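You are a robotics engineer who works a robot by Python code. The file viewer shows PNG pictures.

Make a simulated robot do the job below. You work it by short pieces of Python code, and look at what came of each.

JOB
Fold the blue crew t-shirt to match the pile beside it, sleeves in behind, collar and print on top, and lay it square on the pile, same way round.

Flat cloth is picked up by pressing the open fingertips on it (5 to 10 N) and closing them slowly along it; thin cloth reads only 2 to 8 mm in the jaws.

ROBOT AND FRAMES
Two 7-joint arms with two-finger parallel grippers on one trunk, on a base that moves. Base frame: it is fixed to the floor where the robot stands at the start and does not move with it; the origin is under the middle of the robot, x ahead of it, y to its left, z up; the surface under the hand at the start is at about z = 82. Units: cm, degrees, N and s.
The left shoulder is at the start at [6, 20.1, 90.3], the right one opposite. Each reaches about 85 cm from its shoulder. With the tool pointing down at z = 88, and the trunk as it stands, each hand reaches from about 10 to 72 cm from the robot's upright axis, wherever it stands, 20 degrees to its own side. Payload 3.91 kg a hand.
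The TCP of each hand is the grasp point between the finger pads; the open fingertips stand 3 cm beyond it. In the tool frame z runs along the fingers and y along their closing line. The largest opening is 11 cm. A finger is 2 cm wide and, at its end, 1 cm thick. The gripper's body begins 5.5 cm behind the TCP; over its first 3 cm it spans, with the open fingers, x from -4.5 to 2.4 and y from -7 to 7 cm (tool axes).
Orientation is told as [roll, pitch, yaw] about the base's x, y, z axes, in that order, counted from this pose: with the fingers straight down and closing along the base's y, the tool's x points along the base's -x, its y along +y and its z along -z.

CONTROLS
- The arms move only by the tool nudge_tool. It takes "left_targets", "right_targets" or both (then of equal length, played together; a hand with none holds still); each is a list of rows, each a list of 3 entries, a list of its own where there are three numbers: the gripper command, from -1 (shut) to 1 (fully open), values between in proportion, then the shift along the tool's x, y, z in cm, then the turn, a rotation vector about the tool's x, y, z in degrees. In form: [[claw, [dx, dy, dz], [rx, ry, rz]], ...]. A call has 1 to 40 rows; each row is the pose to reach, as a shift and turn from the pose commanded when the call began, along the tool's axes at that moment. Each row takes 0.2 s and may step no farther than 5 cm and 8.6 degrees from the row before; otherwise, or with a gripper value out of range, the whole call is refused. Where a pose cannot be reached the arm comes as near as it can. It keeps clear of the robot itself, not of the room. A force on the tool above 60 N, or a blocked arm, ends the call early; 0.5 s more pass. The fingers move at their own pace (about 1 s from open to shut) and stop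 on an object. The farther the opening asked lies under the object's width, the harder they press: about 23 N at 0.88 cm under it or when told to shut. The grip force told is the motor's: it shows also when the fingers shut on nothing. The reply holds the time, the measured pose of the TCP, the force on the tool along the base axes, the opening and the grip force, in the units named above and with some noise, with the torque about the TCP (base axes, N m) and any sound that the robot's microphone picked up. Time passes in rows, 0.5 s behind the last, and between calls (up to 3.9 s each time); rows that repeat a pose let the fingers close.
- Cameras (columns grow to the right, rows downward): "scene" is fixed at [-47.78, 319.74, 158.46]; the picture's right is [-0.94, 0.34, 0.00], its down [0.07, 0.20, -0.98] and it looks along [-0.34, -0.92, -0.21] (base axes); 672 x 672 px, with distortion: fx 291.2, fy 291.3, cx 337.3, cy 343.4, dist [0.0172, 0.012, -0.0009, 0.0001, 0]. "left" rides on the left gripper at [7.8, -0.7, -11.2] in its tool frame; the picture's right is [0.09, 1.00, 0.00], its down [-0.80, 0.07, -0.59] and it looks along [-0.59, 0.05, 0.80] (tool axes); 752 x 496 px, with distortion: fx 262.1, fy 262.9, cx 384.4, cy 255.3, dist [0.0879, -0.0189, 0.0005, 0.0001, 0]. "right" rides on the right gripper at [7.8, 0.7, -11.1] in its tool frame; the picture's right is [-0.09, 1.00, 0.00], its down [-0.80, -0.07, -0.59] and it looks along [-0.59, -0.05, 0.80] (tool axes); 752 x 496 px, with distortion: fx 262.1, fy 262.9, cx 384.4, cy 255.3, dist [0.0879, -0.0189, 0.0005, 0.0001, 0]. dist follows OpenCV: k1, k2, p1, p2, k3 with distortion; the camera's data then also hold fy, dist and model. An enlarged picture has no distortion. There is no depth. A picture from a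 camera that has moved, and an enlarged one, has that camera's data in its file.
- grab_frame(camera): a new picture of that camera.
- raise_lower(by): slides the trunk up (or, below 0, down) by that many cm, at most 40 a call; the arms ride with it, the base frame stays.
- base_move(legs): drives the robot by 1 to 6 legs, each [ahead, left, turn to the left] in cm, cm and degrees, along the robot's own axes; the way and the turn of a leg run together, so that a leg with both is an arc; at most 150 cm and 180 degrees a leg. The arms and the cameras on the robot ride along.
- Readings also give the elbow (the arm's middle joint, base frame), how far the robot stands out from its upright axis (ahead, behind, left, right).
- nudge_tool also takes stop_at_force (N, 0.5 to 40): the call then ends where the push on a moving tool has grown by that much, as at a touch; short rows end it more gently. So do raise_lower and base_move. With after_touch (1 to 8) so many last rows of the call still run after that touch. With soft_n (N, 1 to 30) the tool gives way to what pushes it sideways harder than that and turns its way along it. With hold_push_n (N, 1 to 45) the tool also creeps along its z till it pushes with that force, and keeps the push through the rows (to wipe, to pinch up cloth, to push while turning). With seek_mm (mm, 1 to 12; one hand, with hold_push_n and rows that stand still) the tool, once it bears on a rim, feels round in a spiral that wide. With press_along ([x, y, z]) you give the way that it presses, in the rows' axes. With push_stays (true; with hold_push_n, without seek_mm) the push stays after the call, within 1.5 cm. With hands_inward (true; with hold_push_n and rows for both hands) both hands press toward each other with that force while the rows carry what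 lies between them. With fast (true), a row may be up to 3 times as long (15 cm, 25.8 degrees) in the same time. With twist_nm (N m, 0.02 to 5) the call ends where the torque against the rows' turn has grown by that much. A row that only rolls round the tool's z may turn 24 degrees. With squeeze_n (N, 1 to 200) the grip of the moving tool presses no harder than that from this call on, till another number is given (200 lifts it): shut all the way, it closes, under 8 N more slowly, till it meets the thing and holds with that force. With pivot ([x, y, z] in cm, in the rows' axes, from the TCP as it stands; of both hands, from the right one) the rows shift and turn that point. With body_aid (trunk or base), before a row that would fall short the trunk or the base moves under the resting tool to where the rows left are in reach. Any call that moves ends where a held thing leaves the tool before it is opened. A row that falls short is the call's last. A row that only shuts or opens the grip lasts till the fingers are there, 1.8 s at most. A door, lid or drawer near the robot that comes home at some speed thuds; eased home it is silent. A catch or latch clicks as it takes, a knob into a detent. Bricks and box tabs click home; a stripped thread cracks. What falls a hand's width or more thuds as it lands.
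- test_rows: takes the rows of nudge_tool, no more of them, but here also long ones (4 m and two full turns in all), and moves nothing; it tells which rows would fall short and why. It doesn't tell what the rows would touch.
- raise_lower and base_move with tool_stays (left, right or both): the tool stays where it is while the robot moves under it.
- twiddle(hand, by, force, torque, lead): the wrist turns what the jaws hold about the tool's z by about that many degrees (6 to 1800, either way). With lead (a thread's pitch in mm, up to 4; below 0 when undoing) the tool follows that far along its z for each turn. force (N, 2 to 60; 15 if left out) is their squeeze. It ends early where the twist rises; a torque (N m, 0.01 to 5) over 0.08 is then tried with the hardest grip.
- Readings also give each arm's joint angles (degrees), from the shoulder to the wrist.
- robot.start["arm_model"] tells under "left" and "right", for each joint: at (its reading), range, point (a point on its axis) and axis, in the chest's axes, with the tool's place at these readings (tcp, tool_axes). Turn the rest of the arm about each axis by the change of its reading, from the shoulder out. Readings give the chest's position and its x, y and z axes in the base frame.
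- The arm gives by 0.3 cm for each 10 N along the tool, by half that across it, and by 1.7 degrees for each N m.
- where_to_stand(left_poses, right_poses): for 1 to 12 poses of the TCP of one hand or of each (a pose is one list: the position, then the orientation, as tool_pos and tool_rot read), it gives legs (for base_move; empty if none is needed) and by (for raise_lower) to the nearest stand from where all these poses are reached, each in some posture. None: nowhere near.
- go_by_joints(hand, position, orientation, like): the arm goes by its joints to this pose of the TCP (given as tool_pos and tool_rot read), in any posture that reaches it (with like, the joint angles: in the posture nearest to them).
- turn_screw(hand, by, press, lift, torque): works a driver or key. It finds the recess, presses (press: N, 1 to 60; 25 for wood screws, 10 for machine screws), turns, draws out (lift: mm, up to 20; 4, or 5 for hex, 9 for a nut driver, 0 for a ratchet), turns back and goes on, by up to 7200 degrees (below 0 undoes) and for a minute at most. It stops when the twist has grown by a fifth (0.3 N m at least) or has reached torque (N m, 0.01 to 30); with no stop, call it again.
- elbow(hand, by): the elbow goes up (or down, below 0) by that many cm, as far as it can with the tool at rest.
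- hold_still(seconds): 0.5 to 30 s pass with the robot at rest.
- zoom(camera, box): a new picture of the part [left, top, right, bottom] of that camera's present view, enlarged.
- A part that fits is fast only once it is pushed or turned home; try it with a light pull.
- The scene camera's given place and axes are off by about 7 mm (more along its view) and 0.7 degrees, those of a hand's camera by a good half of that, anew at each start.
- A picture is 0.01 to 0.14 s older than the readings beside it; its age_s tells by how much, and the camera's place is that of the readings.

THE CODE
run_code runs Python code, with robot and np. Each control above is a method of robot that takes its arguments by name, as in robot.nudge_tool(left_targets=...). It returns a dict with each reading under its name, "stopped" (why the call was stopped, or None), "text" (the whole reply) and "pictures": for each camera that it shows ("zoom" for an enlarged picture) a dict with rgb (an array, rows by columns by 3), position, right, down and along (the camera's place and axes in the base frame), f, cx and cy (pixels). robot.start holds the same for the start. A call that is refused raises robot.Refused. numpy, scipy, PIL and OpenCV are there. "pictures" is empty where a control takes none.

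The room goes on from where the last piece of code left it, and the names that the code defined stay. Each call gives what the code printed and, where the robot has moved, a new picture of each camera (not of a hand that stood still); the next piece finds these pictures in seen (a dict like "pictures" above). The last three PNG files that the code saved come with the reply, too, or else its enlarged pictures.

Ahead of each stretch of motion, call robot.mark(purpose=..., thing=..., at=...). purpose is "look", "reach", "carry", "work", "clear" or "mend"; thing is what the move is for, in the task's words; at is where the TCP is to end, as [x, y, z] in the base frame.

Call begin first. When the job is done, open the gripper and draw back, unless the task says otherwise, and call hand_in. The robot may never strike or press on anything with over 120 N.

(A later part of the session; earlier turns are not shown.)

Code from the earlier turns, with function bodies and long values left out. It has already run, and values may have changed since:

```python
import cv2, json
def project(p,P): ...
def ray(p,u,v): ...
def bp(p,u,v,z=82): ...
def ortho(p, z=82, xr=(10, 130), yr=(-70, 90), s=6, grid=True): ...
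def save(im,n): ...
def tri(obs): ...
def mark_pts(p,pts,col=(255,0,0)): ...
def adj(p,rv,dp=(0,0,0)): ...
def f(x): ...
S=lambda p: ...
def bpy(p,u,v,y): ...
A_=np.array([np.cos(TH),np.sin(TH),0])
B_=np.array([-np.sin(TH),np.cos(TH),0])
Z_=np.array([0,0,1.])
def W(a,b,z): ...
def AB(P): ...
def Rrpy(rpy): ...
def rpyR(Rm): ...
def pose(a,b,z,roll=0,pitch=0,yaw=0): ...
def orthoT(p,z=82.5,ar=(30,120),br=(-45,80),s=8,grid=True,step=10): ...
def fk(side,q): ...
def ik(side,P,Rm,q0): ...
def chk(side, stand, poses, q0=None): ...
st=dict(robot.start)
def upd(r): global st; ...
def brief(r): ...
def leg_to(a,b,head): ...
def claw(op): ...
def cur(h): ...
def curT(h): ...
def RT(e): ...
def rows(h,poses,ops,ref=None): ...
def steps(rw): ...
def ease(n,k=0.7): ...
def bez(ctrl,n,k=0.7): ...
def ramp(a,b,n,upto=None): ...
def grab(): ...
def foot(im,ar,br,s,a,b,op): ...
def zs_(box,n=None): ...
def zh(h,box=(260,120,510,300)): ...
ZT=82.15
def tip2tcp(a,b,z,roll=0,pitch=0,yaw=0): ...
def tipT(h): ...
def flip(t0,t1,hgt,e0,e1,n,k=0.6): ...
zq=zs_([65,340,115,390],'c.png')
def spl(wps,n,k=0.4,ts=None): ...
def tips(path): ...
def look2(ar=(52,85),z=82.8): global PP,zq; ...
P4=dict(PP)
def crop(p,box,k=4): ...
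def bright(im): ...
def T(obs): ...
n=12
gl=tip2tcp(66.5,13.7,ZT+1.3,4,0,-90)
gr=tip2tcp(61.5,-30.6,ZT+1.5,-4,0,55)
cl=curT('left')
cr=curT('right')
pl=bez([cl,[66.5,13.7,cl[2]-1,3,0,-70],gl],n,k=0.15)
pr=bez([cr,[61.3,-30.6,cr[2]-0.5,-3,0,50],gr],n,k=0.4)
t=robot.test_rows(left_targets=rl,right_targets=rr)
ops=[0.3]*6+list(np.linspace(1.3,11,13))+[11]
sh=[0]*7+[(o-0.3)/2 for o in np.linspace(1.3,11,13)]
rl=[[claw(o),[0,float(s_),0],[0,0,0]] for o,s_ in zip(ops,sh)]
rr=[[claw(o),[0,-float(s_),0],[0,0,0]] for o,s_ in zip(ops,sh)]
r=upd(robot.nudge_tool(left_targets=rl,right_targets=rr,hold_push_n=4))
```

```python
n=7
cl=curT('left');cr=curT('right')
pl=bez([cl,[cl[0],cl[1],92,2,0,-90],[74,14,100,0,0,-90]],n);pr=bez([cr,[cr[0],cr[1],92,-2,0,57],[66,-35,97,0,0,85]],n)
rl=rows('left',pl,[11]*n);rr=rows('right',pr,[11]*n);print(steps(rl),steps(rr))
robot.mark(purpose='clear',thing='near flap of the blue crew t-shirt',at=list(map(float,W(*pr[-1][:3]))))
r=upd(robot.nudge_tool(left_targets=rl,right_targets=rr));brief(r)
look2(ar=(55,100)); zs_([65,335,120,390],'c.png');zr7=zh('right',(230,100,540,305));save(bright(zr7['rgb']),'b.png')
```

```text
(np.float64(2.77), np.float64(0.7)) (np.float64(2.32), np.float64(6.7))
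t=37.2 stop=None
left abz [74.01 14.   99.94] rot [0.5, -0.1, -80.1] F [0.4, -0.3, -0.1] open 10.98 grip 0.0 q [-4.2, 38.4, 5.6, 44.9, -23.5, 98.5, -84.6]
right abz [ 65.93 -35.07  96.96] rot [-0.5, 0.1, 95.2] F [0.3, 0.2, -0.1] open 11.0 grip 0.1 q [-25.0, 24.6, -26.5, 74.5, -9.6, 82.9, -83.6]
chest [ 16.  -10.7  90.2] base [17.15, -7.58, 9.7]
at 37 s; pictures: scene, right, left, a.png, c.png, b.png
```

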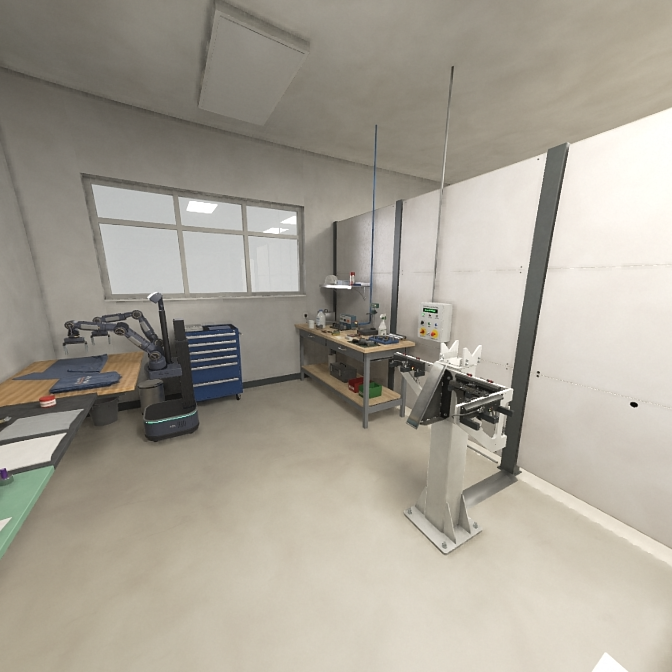

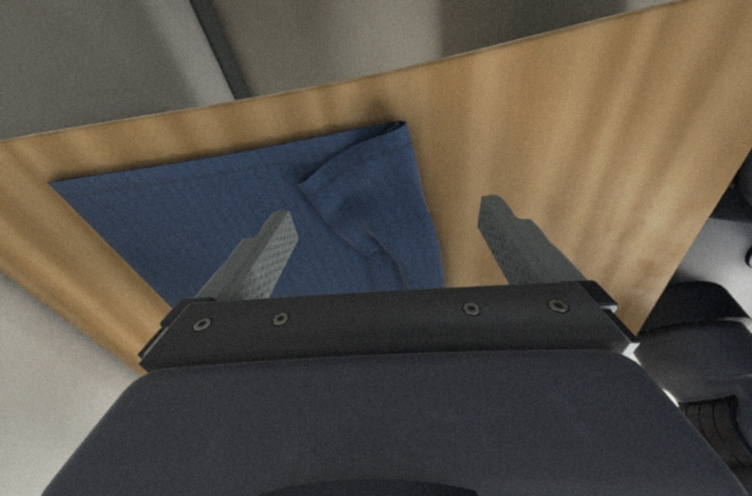

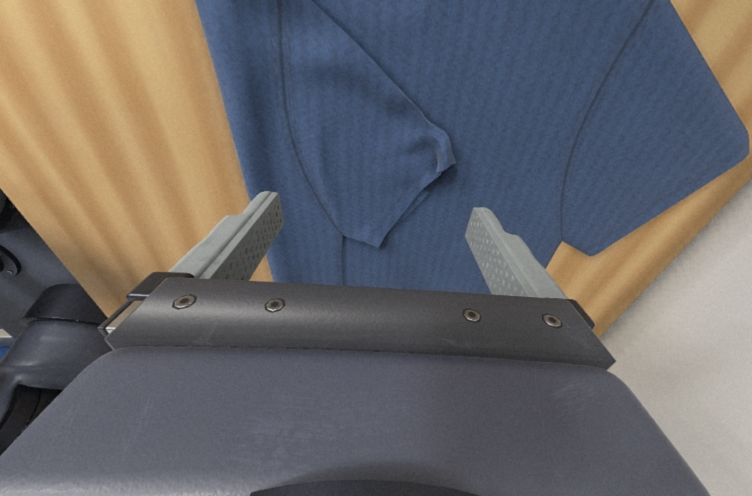

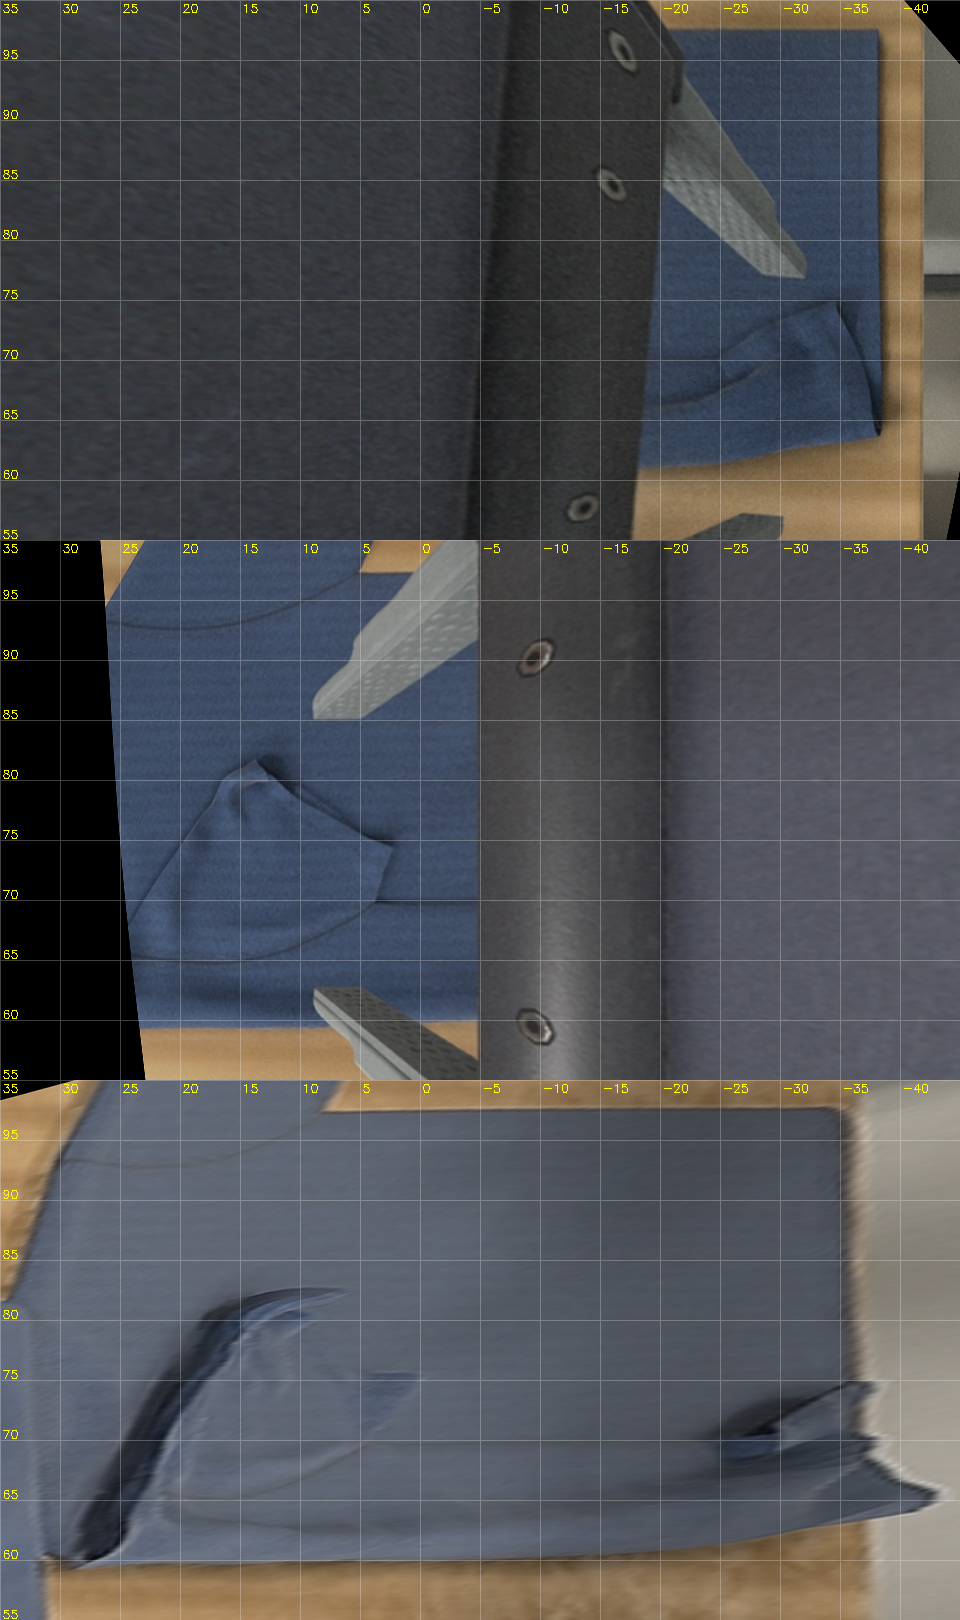

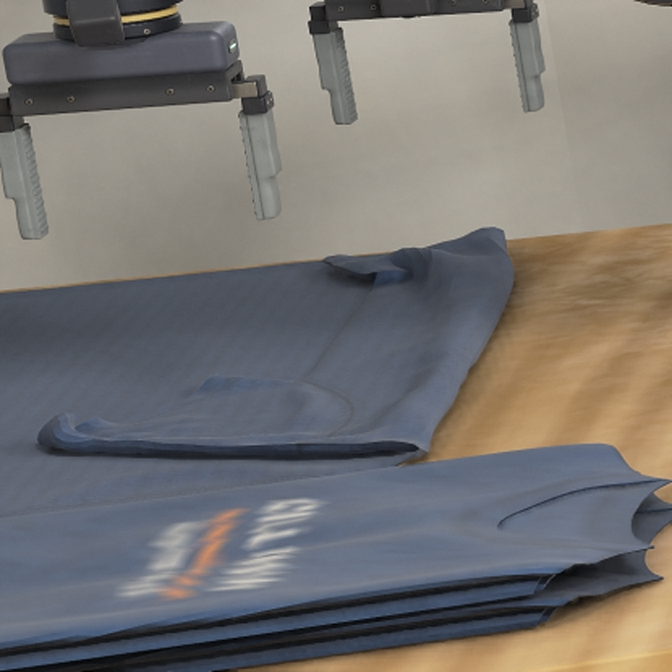

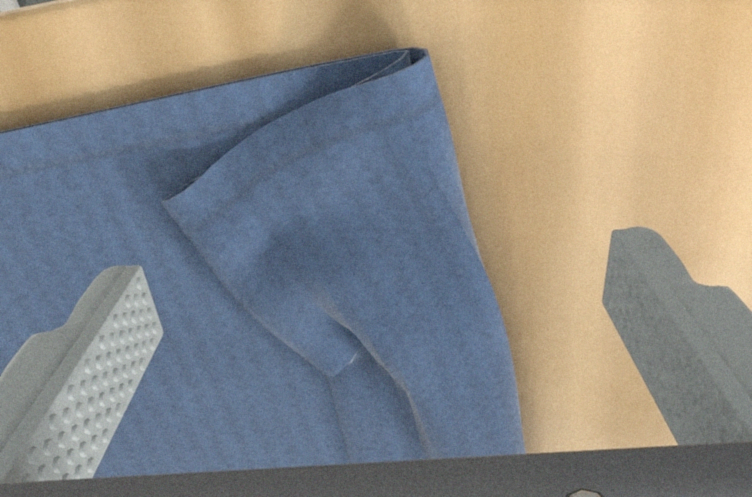

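```python
ZT=82.1
cl=curT('left');cr=curT('right')
n=8
g=[75.62,14.3,85.47,2.5,0,-90]
pl=list(bez([cl,[75.6,14.3,92,2.5,0,-90],g],n));ol=[5.5]*n
oo=np.linspace(5.5,11,9)[1:]
for i,o in enumerate(oo):
    s_=(max(5.5,o-0.69)-5.5)/2; pl.append([g[0]+s_,g[1],g[2]+s_*np.sin(np.radians(2.5)),2.5,0,-90]);ol.append(o)
e=pl[-1]
for dz in (0.3,2,5,8,9.5): pl.append([e[0]+0.3,e[1],e[2]+dz,2.5*(1-dz/9.5),0,-90]);ol.append(11)
g2=tip2tcp(69.3,-35.2,ZT+1.05,0,0,90)
pr=list(bez([cr,[70,-35.2,91,0,0,90],g2],n))
for s_ in ease(8,0.3): pr.append(tip2tcp(69.3-5.8*s_,-35.2-1.0*s_,ZT+1.05-0.45*s_,0,0,90))
e=pr[-1]
for dz in (0.3,2,5,8,9.5): pr.append([e[0],e[1],e[2]+dz,0,0,90])
rl=rows('left',pl,ol);rr=rows('right',pr,[5]*len(pr));print(steps(rl),steps(rr))
robot.mark(purpose='mend',thing='roll the hem end of the near fold back out and flatten the sleeve tip',at=list(map(float,W(*pr[-1][:3]))))
r=upd(robot.nudge_tool(left_targets=rl,right_targets=rr));brief(r)
look2(ar=(55,90)); zs_([65,335,120,390],'c.png')
```

```text
(np.float64(3.0), np.float64(0.8)) (np.float64(3.0), np.float64(1.0))
t=41.8 stop=None
left abz [78.35 14.32 95.11] rot [-0.2, -0.1, -79.9] F [0.6, -0.5, -0.5] open 10.96 grip 0.1 q [-2.5, 48.5, 4.9, 35.5, -23.7, 97.5, -86.8]
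right abz [ 63.54 -36.12  95.21] rot [-0.2, 0.5, 99.6] F [0.5, 0.3, 0.0] open 4.96 grip 0.0 q [-24.4, 20.6, -25.7, 82.4, -12.0, 78.8, -87.4]
chest [ 16.1 -10.7  90.3] base [17.15, -7.58, 9.7]
at 42 s; pictures: scene, right, left, a.png, c.png
```

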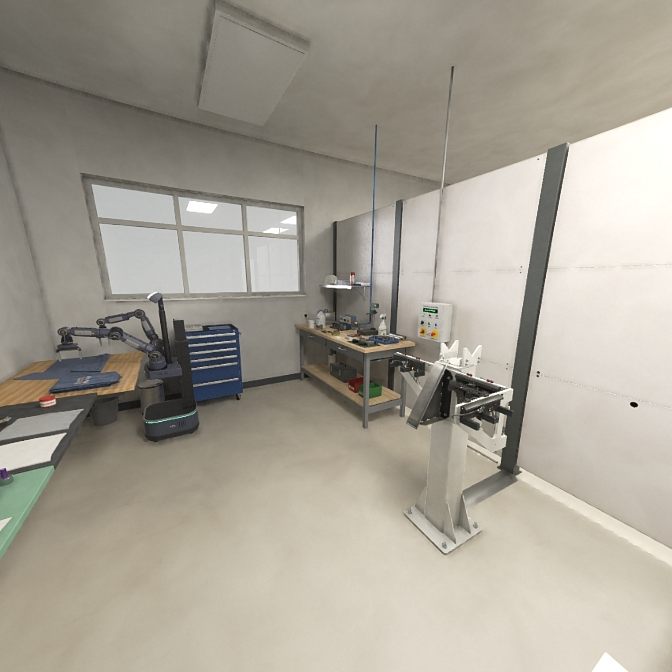

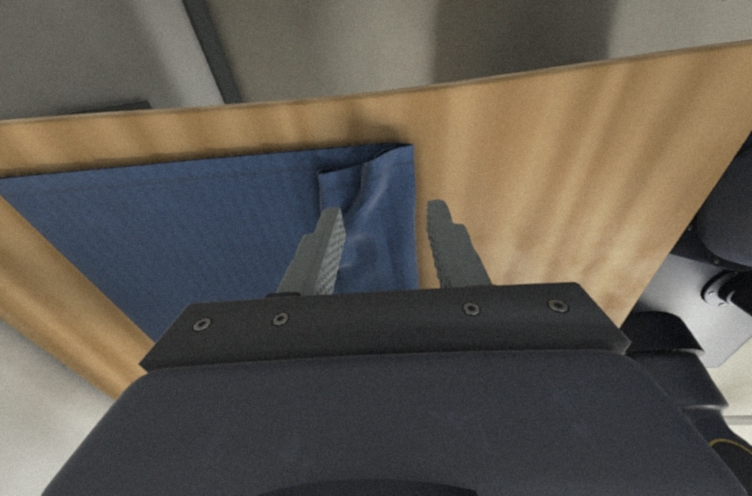

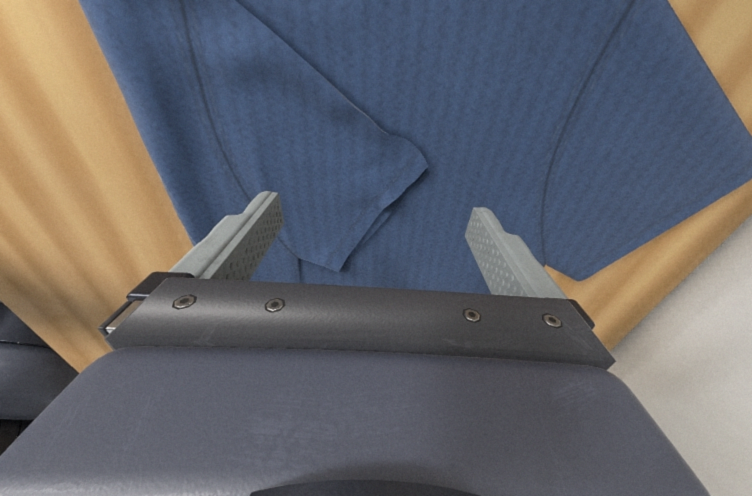

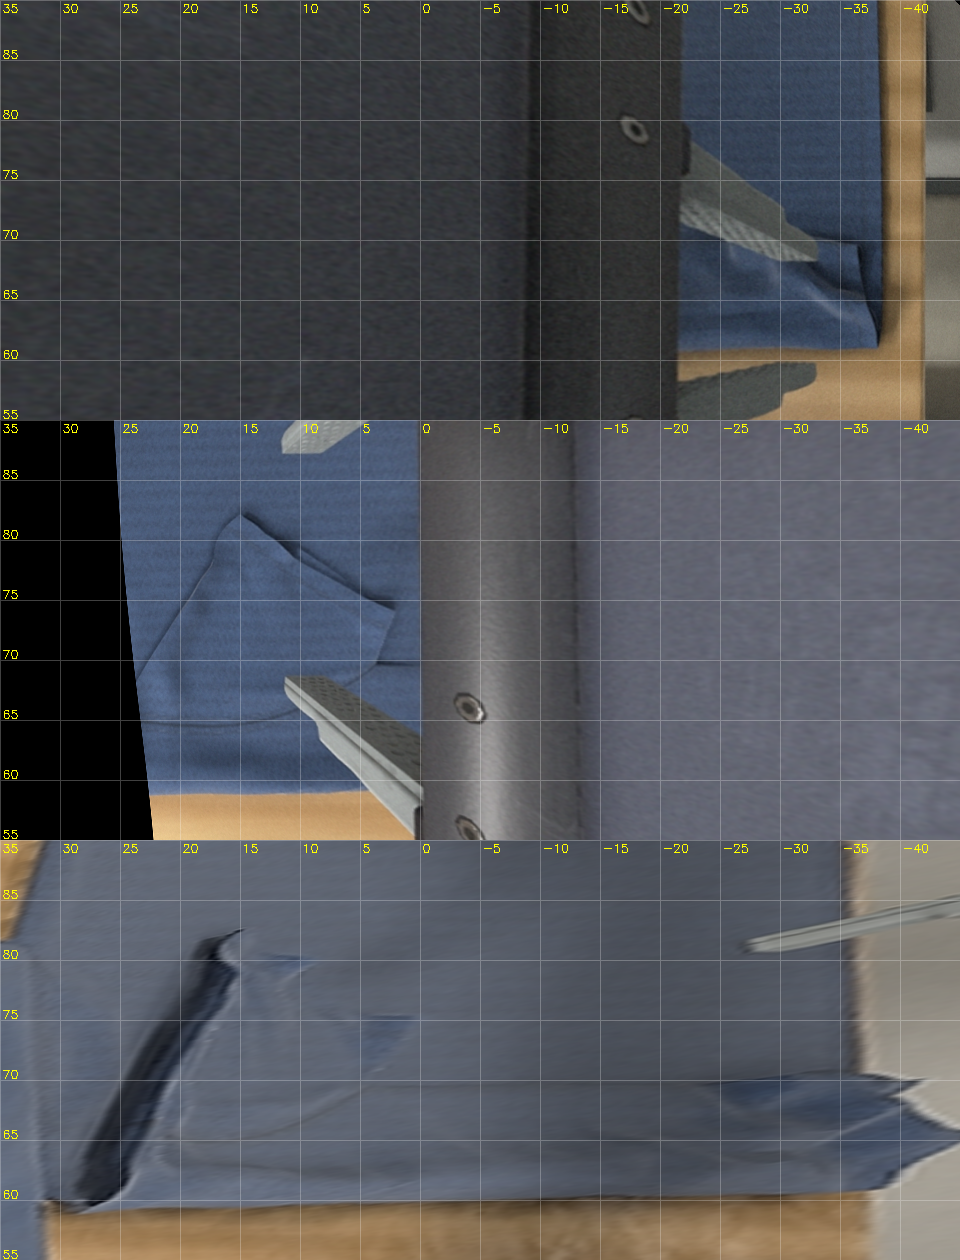

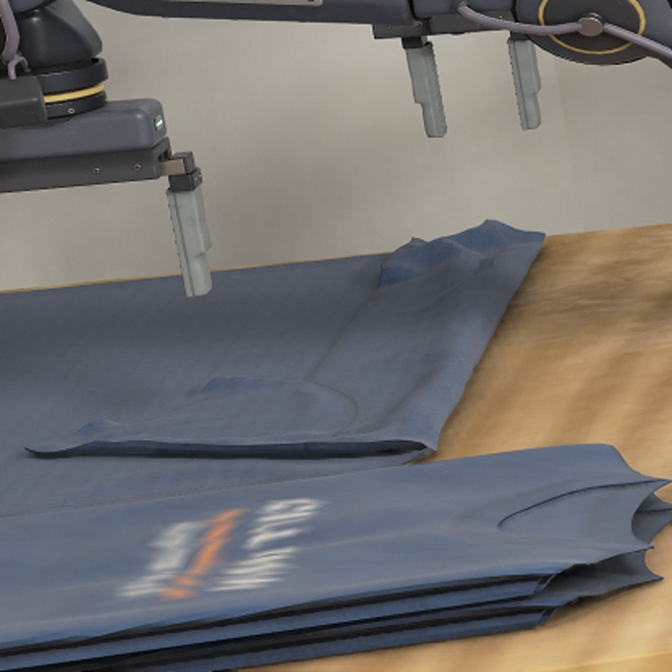

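```python
save(np.vstack([orthoT(PP['left'],82.35,(85,117),(-45,35),12,step=5),orthoT(zq,82.5,(85,117),(-45,35),12,step=5),orthoT(PP['right'],82.35,(85,117),(-45,35),12,step=5)]),'a.png')
ql=st['left_joint angles'];qr=st['right_joint angles']
for sa in (36,38):
    _=chk('left',(sa,-9,0,114.4),[(105.3,14,85.3,0,0,-90),(87,14,101,0,0,-90),(72,14,87,0,0,-90),(72,14,87,25,0,-90)],ql)
    _=chk('right',(sa,-9,0,114.4),[(96,-36,85.3,0,0,90),(80,-36,87,-30,0,90)],qr)
```

```text
left (105.3, 14, 85.3, 0, 0, -90) err 0.0 [  6.  87.   4.  19. -25.  73. -88.] elbow [ 75.  15. 115.]
left (87, 14, 101, 0, 0, -90) err 0.0 [  2.  38.   3.  91. -27.  55. -74.] elbow [ 62.  21. 139.]
left (72, 14, 87, 0, 0, -90) err 0.0 [ -6.  45. -18. 123. -34.  13. -64.] elbow [ 65.  17. 138.]
left (72, 14, 87, 25, 0, -90) err 0.0 [-18.  53. -35. 138. -16. -34. -78.] elbow [ 68.  10. 136.]
right (96, -36, 85.3, 0, 0, 90) err 0.0 [  1.  67. -17.  64.  -5.  48. -94.] elbow [ 73. -34. 127.]
right (80, -36, 87, -30, 0, 90) err 0.0 [  2.  47. -20. 125.  -8. -24. -99.] elbow [ 67. -38. 136.]
left (105.3, 14, 85.3, 0, 0, -90) err 0.0 [  6.  80.   3.  34. -26.  66. -85.] elbow [ 77.  16. 119.]
left (87, 14, 101, 0, 0, -90) err 0.0 [  2.  35.   3.  95. -27.  53. -73.] elbow [ 63.  21. 140.]
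left (72, 14, 87, 0, 0, -90) err 0.0 [ -8.  44. -21. 127. -33.  10. -64.] elbow [ 67.  16. 138.]
left (72, 14, 87, 25, 0, -90) err 0.0 [-17.  54. -35. 141. -15. -38. -79.] elbow [ 70.  10. 136.]
right (96, -36, 85.3, 0, 0, 90) err 0.0 [  1.  64. -18.  70.  -6.  44. -94.] elbow [ 74. -35. 128.]
right (80, -36, 87, -30, 0, 90) err 0.0 [  3.  47. -20. 128.  -9. -28. -99.] elbow [ 68. -38. 136.]
at 42 s; pictures: a.png
```

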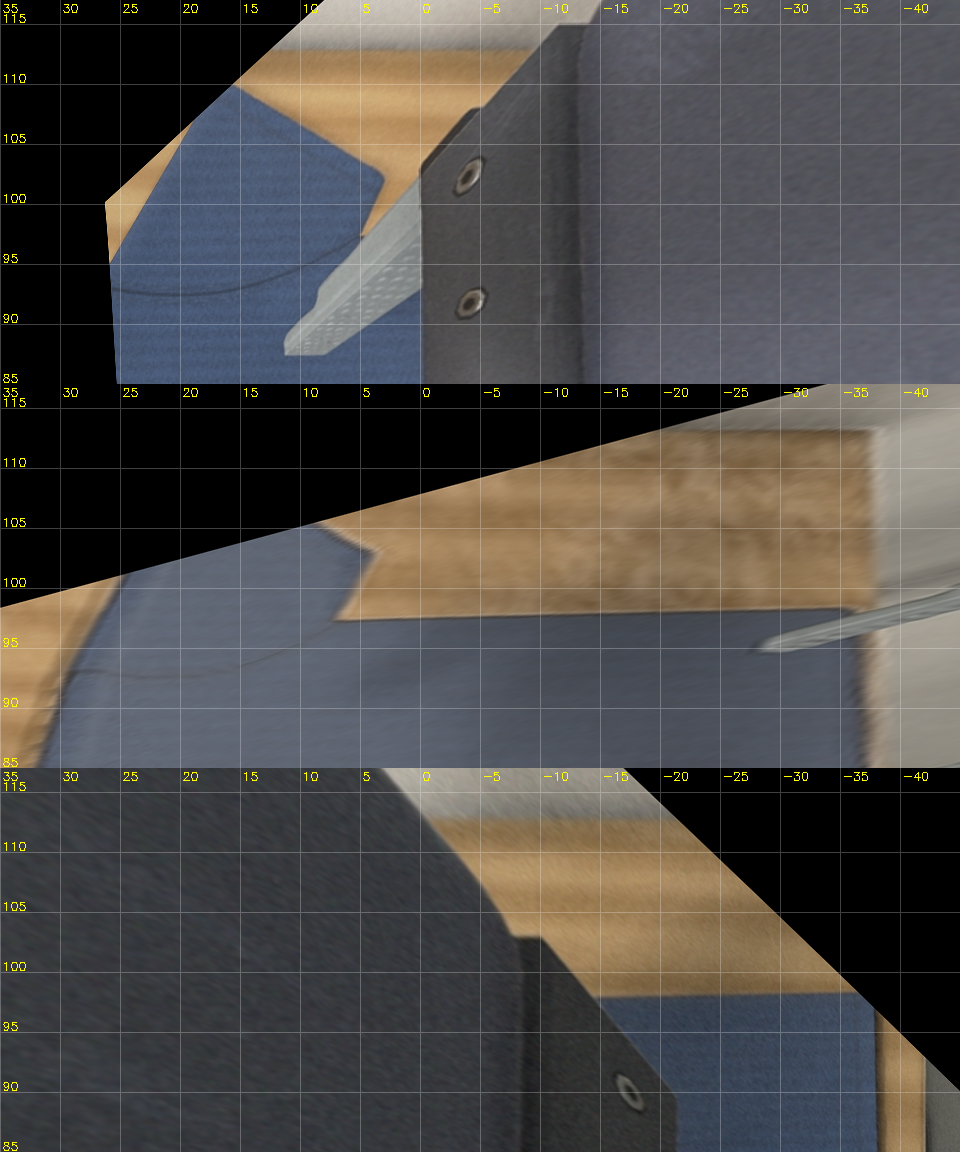

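```python
robot.mark(purpose='reach',thing='far sleeve and hem corner of the blue crew t-shirt',at=list(map(float,W(104.8,15,85.3))))
r=upd(robot.raise_lower(by=24));brief(r);print(r['trunk travel left (down, up)'])
zc=zs_([100,300,212,412],'c.png')
P6=grab()
save(np.vstack([orthoT(P6['left'],82.4,(50,117),(-45,45),10,step=5),orthoT(P6['right'],82.4,(50,117),(-45,45),10,step=5)]),'a.png')
```

```text
t=45.1 stop=None
left abz [ 78.38  14.27 118.94] rot [-0.1, -0.1, -79.9] F [0.3, -0.1, 0.0] open 10.96 grip 0.1 q [-2.5, 48.4, 4.7, 36.0, -23.5, 97.2, -86.7]
right abz [ 63.58 -36.15 119.08] rot [-0.1, 0.5, 99.6] F [0.3, 0.2, 0.0] open 4.96 grip 0.1 q [-25.7, 20.8, -27.6, 82.5, -11.3, 78.7, -88.0]
chest [ 16.1 -10.7 114.2] base [17.15, -7.58, 9.7]
[-58.7, 0.3]
at 45 s; pictures: scene, right, left, c.png, a.png
```

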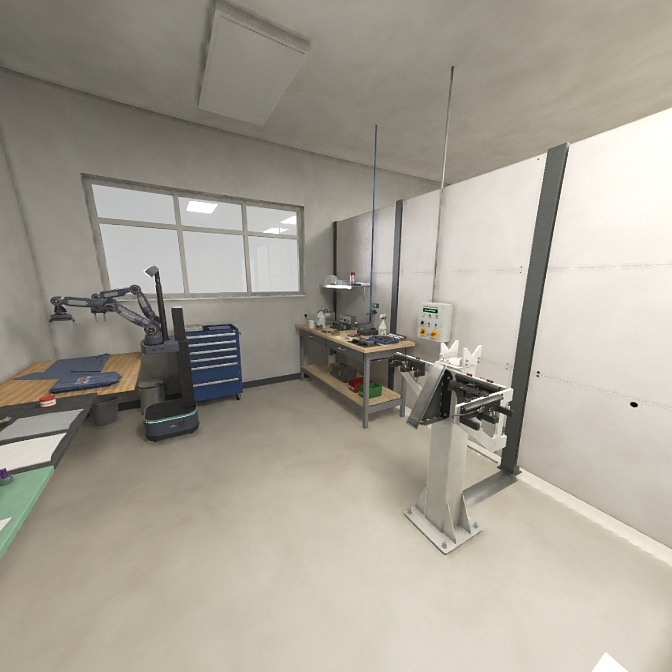

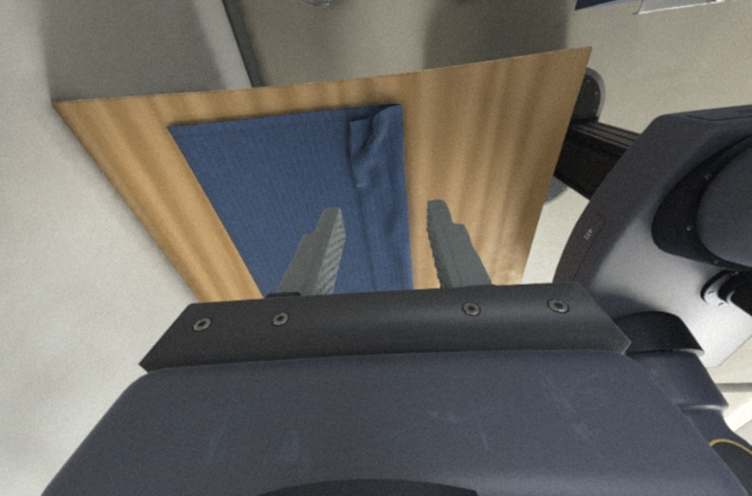

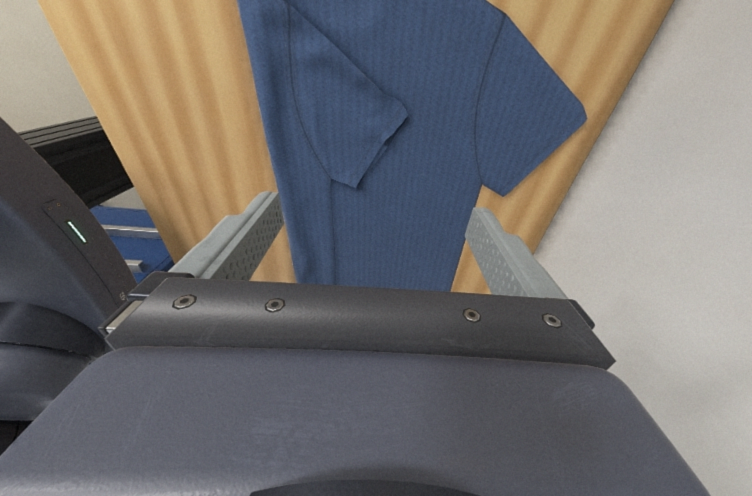

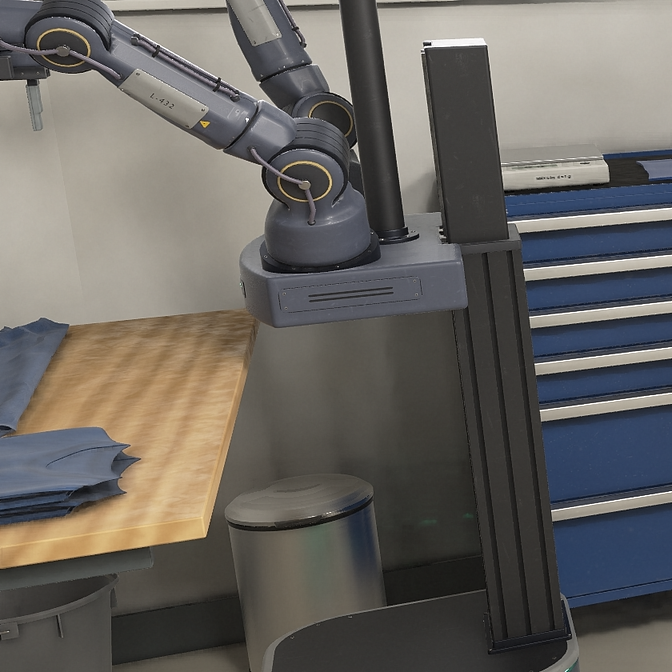

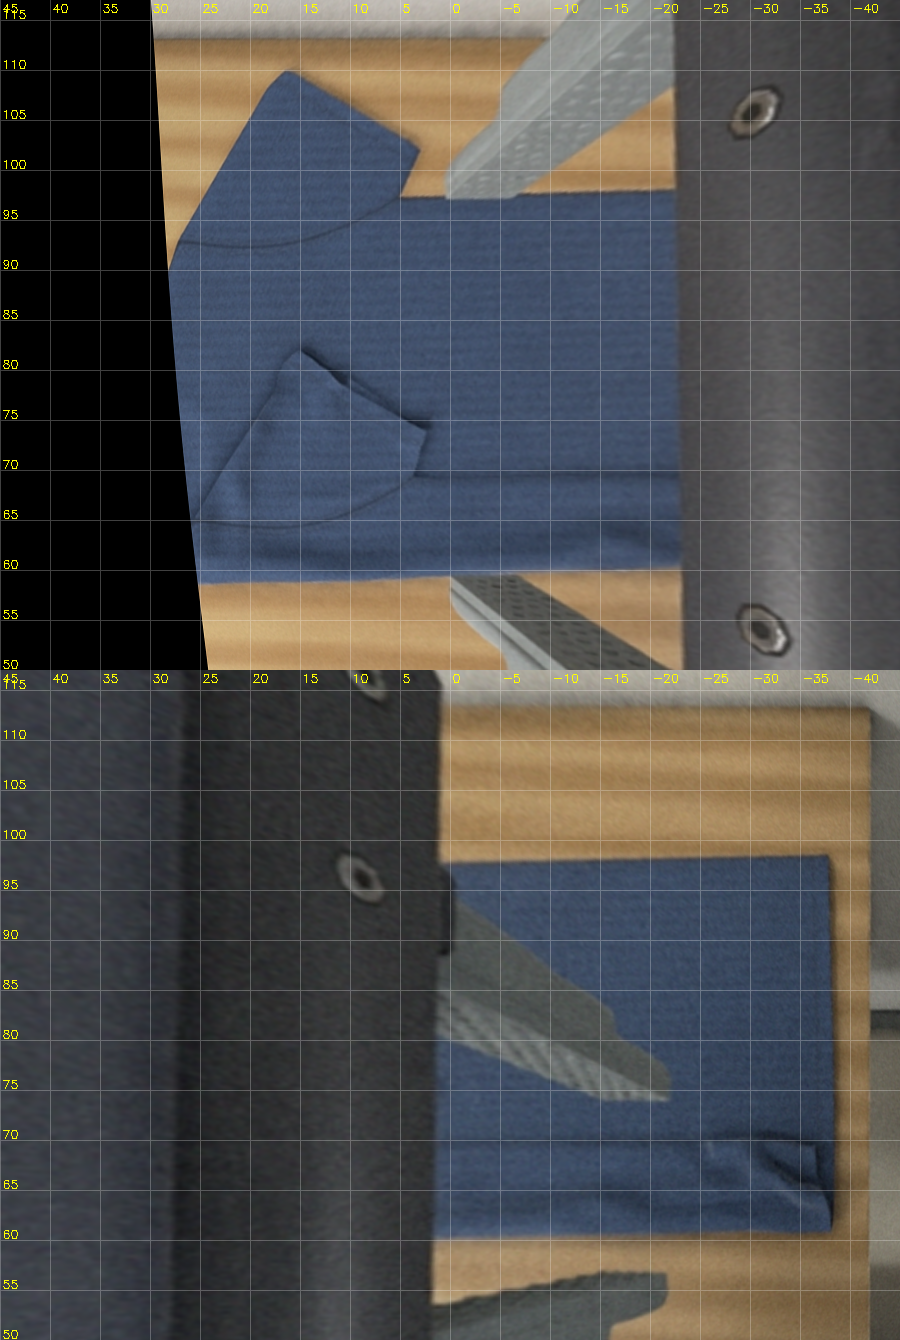

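```python
d=ray(zc,275,326);t_=(11-zc['position']@B_)/(d@B_);pb=AB(zc['position']+t_*d);print('platform bottom',pb)
assert pb[2]>87
lg=leg_to(36.7,-10.5,0);print(lg)
r=upd(robot.base_move(legs=[lg]));brief(r)
P7=grab()
save(np.vstack([orthoT(P7['left'],82.35,(75,117),(-45,45),12,step=5),orthoT(P7['right'],82.35,(75,117),(-45,45),12,step=5)]),'a.png')
n=12
gl=[104.9,15.5,86.0,0,0,-90];gr=[96.0,-36.2,86.0,0,0,90]
pl=bez([curT('left'),[104.5,15.5,103,0,0,-90],gl],n);pr=bez([curT('right'),[96,-36.2,103,0,0,90],gr],n)
rl=rows('left',pl,[4.0]*n);rr=rows('right',pr,[3.6]*n);print(steps(rl),steps(rr))
t=robot.test_rows(left_targets=rl,right_targets=rr);print(t['text'])
```

```text
platform bottom [28.7866419  11.         89.76645696]
[21.12690141944831, -0.001781021103726259, 0.3000000000000007]
t=47.5 stop=None
left abz [ 99.74  14.5  119.1 ] rot [-0.1, -0.1, -79.7] F [0.2, -0.2, 0.3] open 10.96 grip 0.1 q [-2.6, 48.4, 4.6, 35.6, -23.5, 97.5, -86.8]
right abz [ 85.08 -36.01 119.19] rot [-0.2, 0.5, 99.8] F [0.2, 0.1, 0.0] open 4.96 grip 0.0 q [-25.8, 20.7, -27.6, 82.5, -11.3, 78.8, -87.9]
chest [ 37.6 -10.7 114.2] base [39.02, -4.15, 9.7]
(np.float64(3.76), np.float64(0.0)) (np.float64(3.96), np.float64(0.1))
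every row is in reach
at 47 s; pictures: scene, right, left, a.png
```

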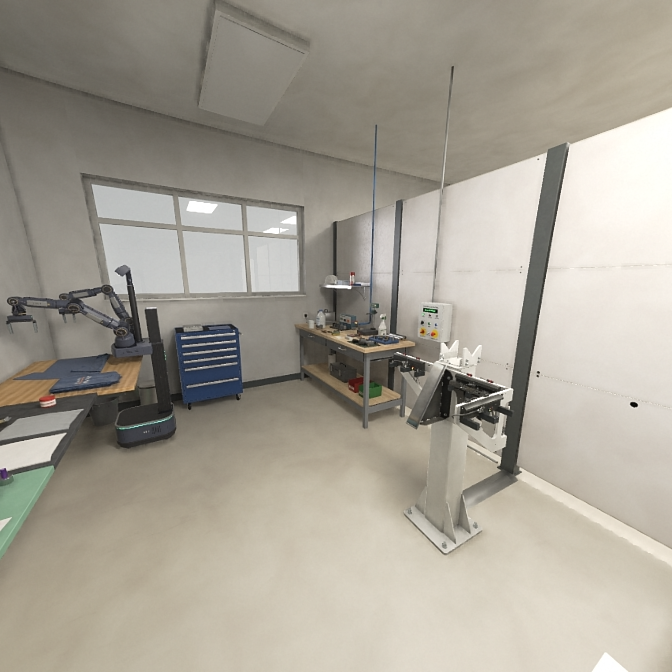

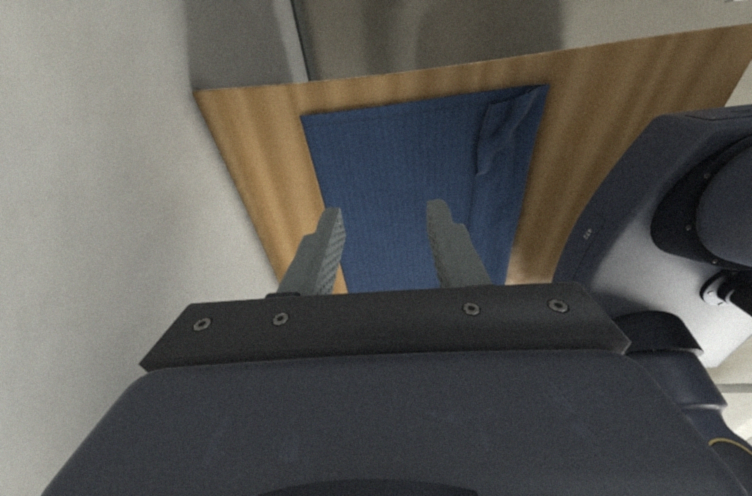

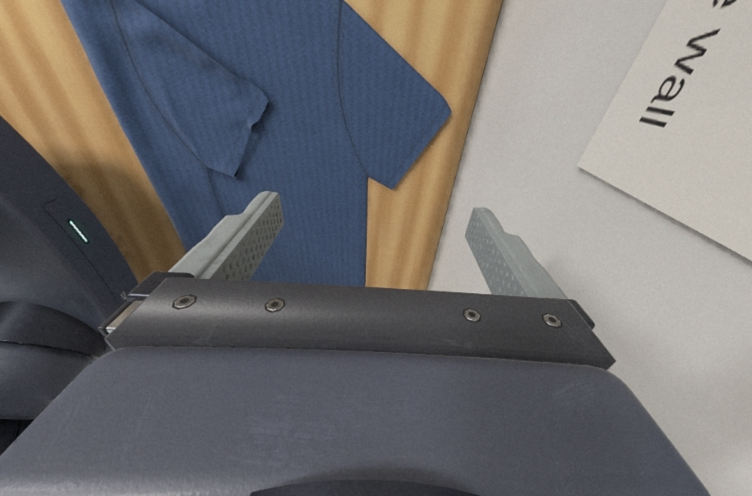

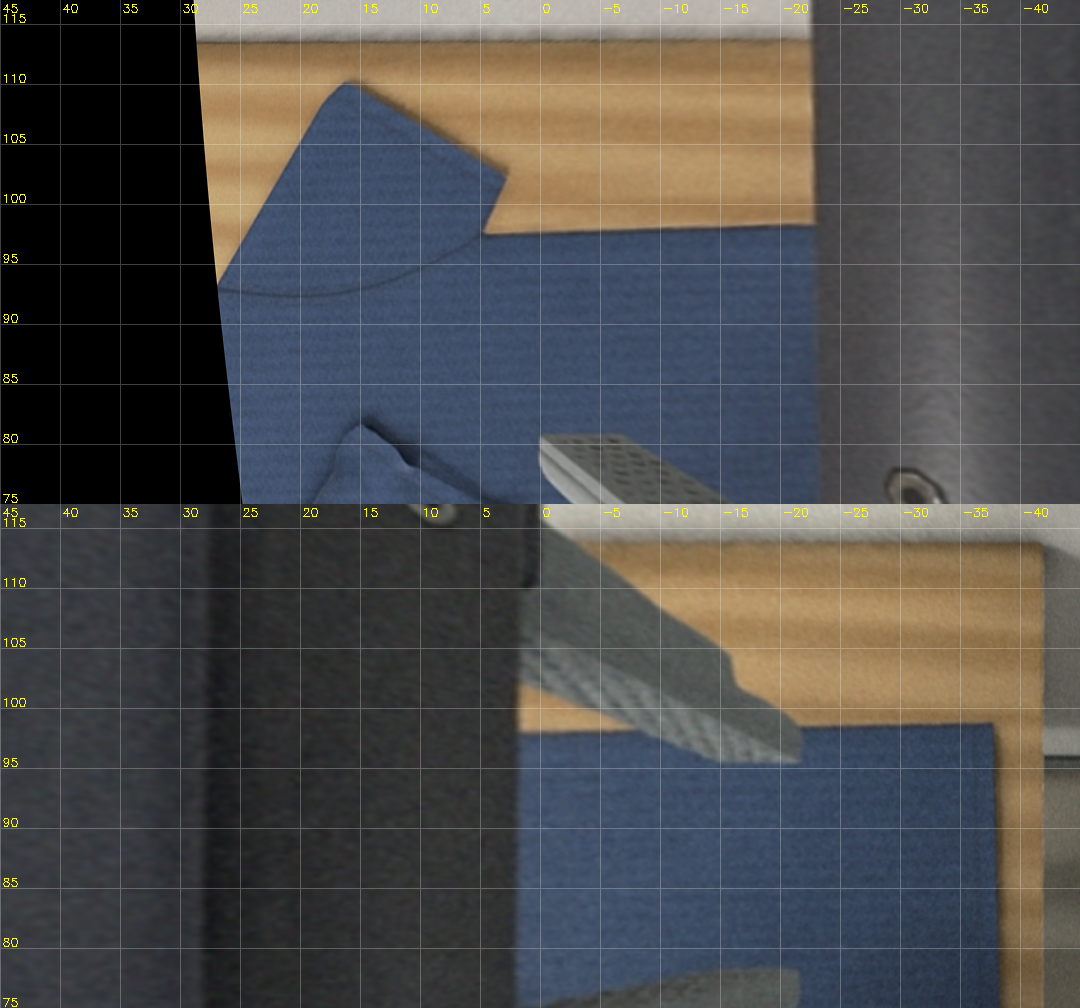

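```python
def wallview(p,a=113.7,br=(-40,50),zr_=(82,150),s=8):
    Zs=zr_[1]-(np.arange(int((zr_[1]-zr_[0])*s))+.5)/s; Bs=br[1]-(np.arange(int((br[1]-br[0])*s))+.5)/s
    Zg,Bg=np.meshgrid(Zs,Bs,indexing='ij')
    u,v=project(p,a*A_+Bg[...,None]*B_+Zg[...,None]*Z_)
    return cv2.remap(p['rgb'],u.astype(np.float32),v.astype(np.float32),cv2.INTER_CUBIC)
save(wallview(P7['left']),'a.png')
zw=zs_([0,255,130,385],'b.png')
d=ray(P7['left'],578,168);t_=(113.7-P7['left']['position']@A_)/(d@A_);print(AB(P7['left']['position']+t_*d))
save(zh('left',(540,80,752,260))['rgb'],'c.png')
```

```text
[113.7         16.92156525 110.36805969]
at 47 s; pictures: a.png, b.png, c.png
```

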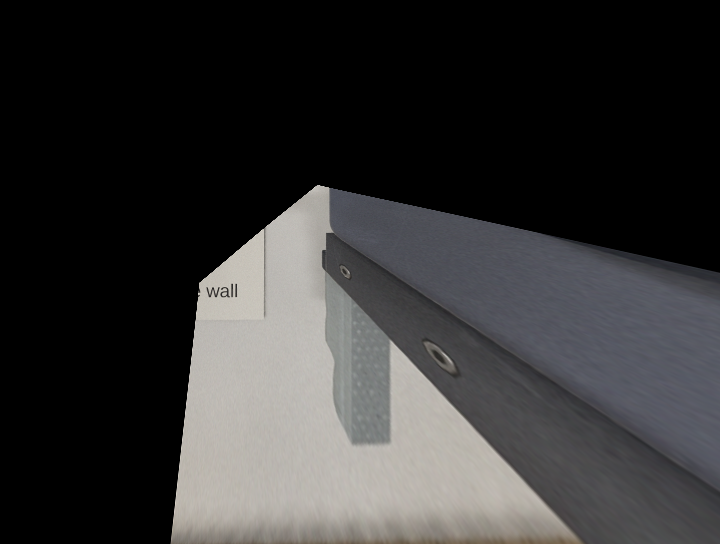

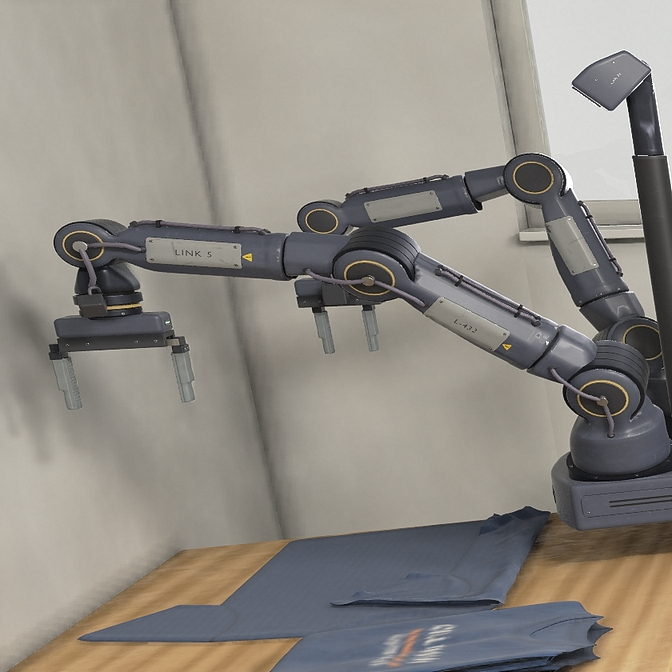

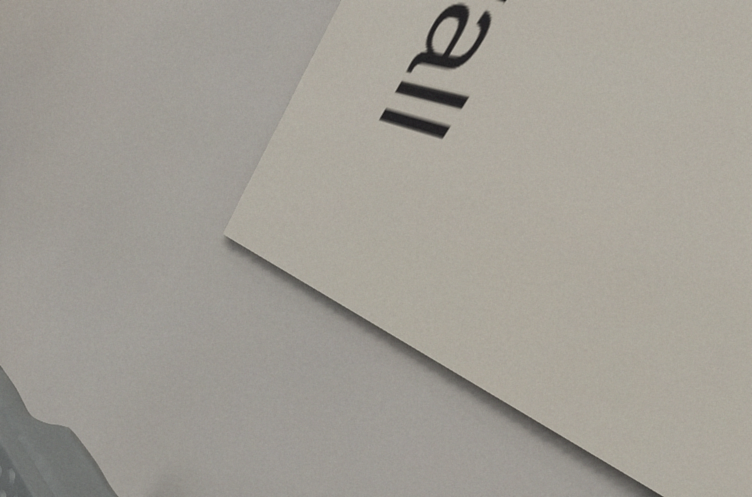

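```python
gl=[105.2,15.3,85.9,0,0,-90];gr=[96.25,-36.1,85.9,0,0,90]
pl=bez([curT('left'),[104.5,15.3,103,0,0,-90],gl],n);pr=bez([curT('right'),[96.2,-36.1,103,0,0,90],gr],n)
rl=rows('left',pl,[4.0]*n);rr=rows('right',pr,[3.6]*n)
robot.mark(purpose='reach',thing='far sleeve and hem corner of the blue crew t-shirt',at=list(map(float,W(105.2,15.3,85.2))))
r=upd(robot.nudge_tool(left_targets=rl,right_targets=rr));brief(r)
PP=grab()
save(np.hstack([orthoT(PP['left'],82.3,(92,116),(2,26),20,step=2),orthoT(PP['right'],82.3,(84,108),(-46,-24),20,step=2)]),'a.png')
```

```text
t=50.9 stop=None
left abz [105.18  15.3   85.85] rot [0.1, 0.0, -80.2] F [0.0, -0.1, 0.4] open 4.05 grip 0.1 q [8.3, 78.7, 2.9, 33.6, -24.9, 66.6, -88.3]
right abz [ 96.28 -36.13  85.97] rot [-0.1, 0.1, 99.9] F [0.3, 0.2, -0.2] open 3.56 grip 0.1 q [-3.1, 64.3, -20.7, 69.7, -2.0, 45.2, -94.4]
chest [ 37.7 -10.7 114.2] base [39.01, -4.15, 9.7]
at 51 s; pictures: scene, right, left, a.png
```

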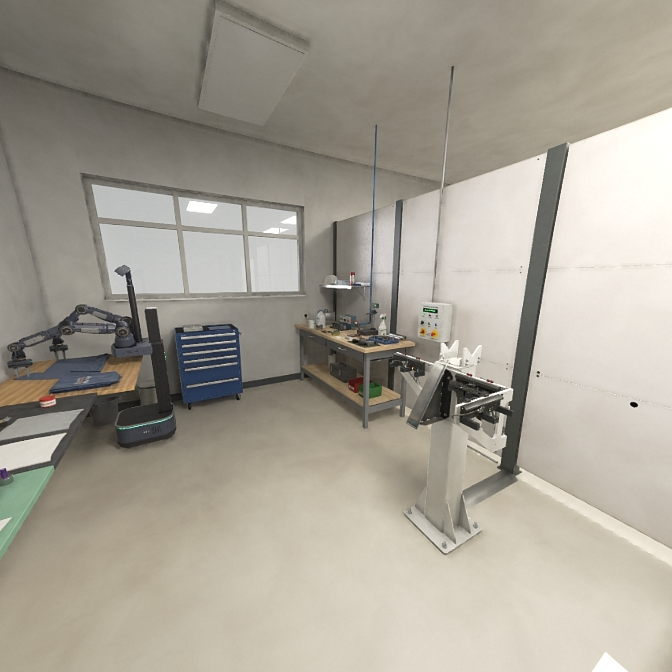

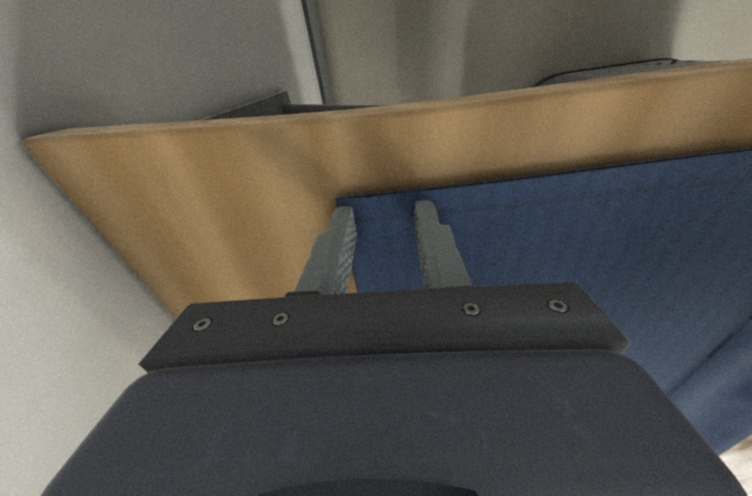

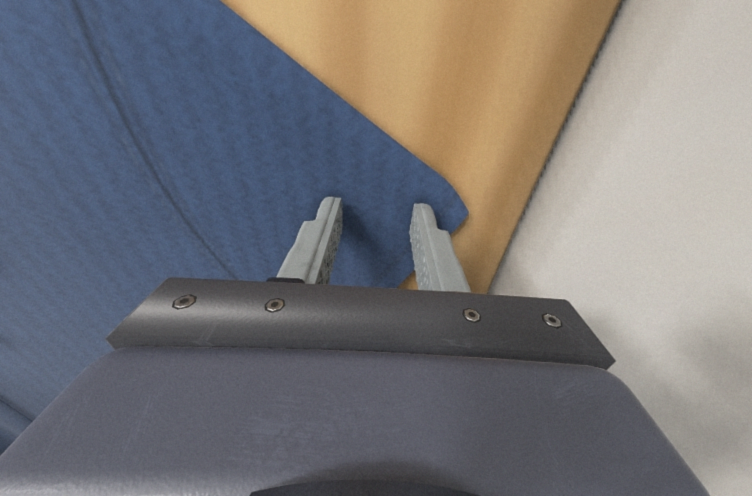

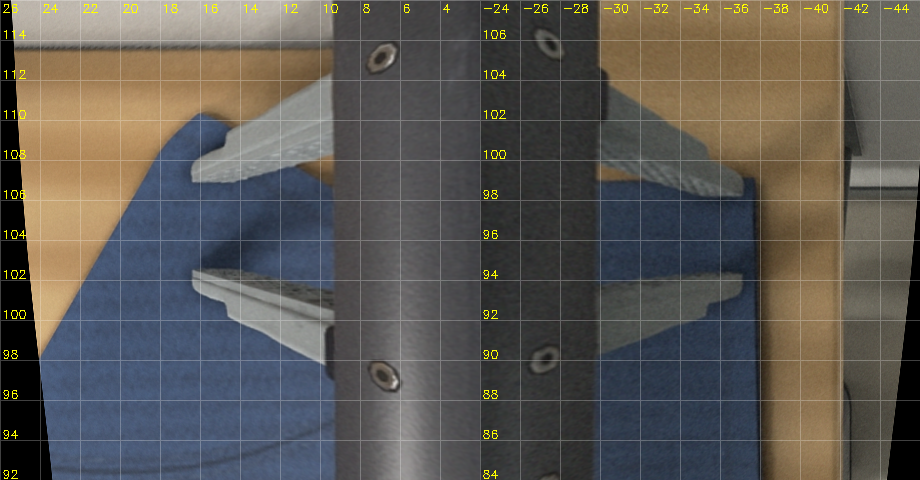

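```python
def pinch_rows(op,sgn,nstill=7,nclose=6,end=0.5):
    ops=[op]*nstill+list(np.linspace(op,1.4,nclose)[1:])+[0,0,0]
    real=[op]*nstill+list(np.linspace(op,1.4,nclose)[1:])+[end,end,end]
    sh=[0]+[(op-o)/2 for o in real[:-1]]
    return [[claw(o),[0,float(sgn*s_),0],[0,0,0]] for o,s_ in zip(ops,sh)]
r=upd(robot.nudge_tool(left_targets=pinch_rows(4.0,-1),right_targets=pinch_rows(3.6,1),hold_push_n=7));brief(r)
save(bright(zh('left')['rgb']),'a.png');save(bright(zh('right')['rgb']),'b.png')
```

```text
t=54.7 stop=None
left abz [103.56  15.29  85.16] rot [0.1, 0.3, -80.0] F [2.0, 0.2, 6.0] open 0.5 grip 4.2 q [8.6, 75.7, 2.2, 41.6, -25.4, 61.9, -86.3]
right abz [ 94.89 -36.08  85.34] rot [-0.2, 0.1, 99.8] F [2.1, -0.4, 7.4] open 0.45 grip 22.9 q [-3.2, 63.4, -20.7, 73.5, -2.4, 42.1, -94.1]
chest [ 37.6 -10.7 114.2] base [39.01, -4.15, 9.7]
at 55 s; pictures: scene, right, left, a.png, b.png
```

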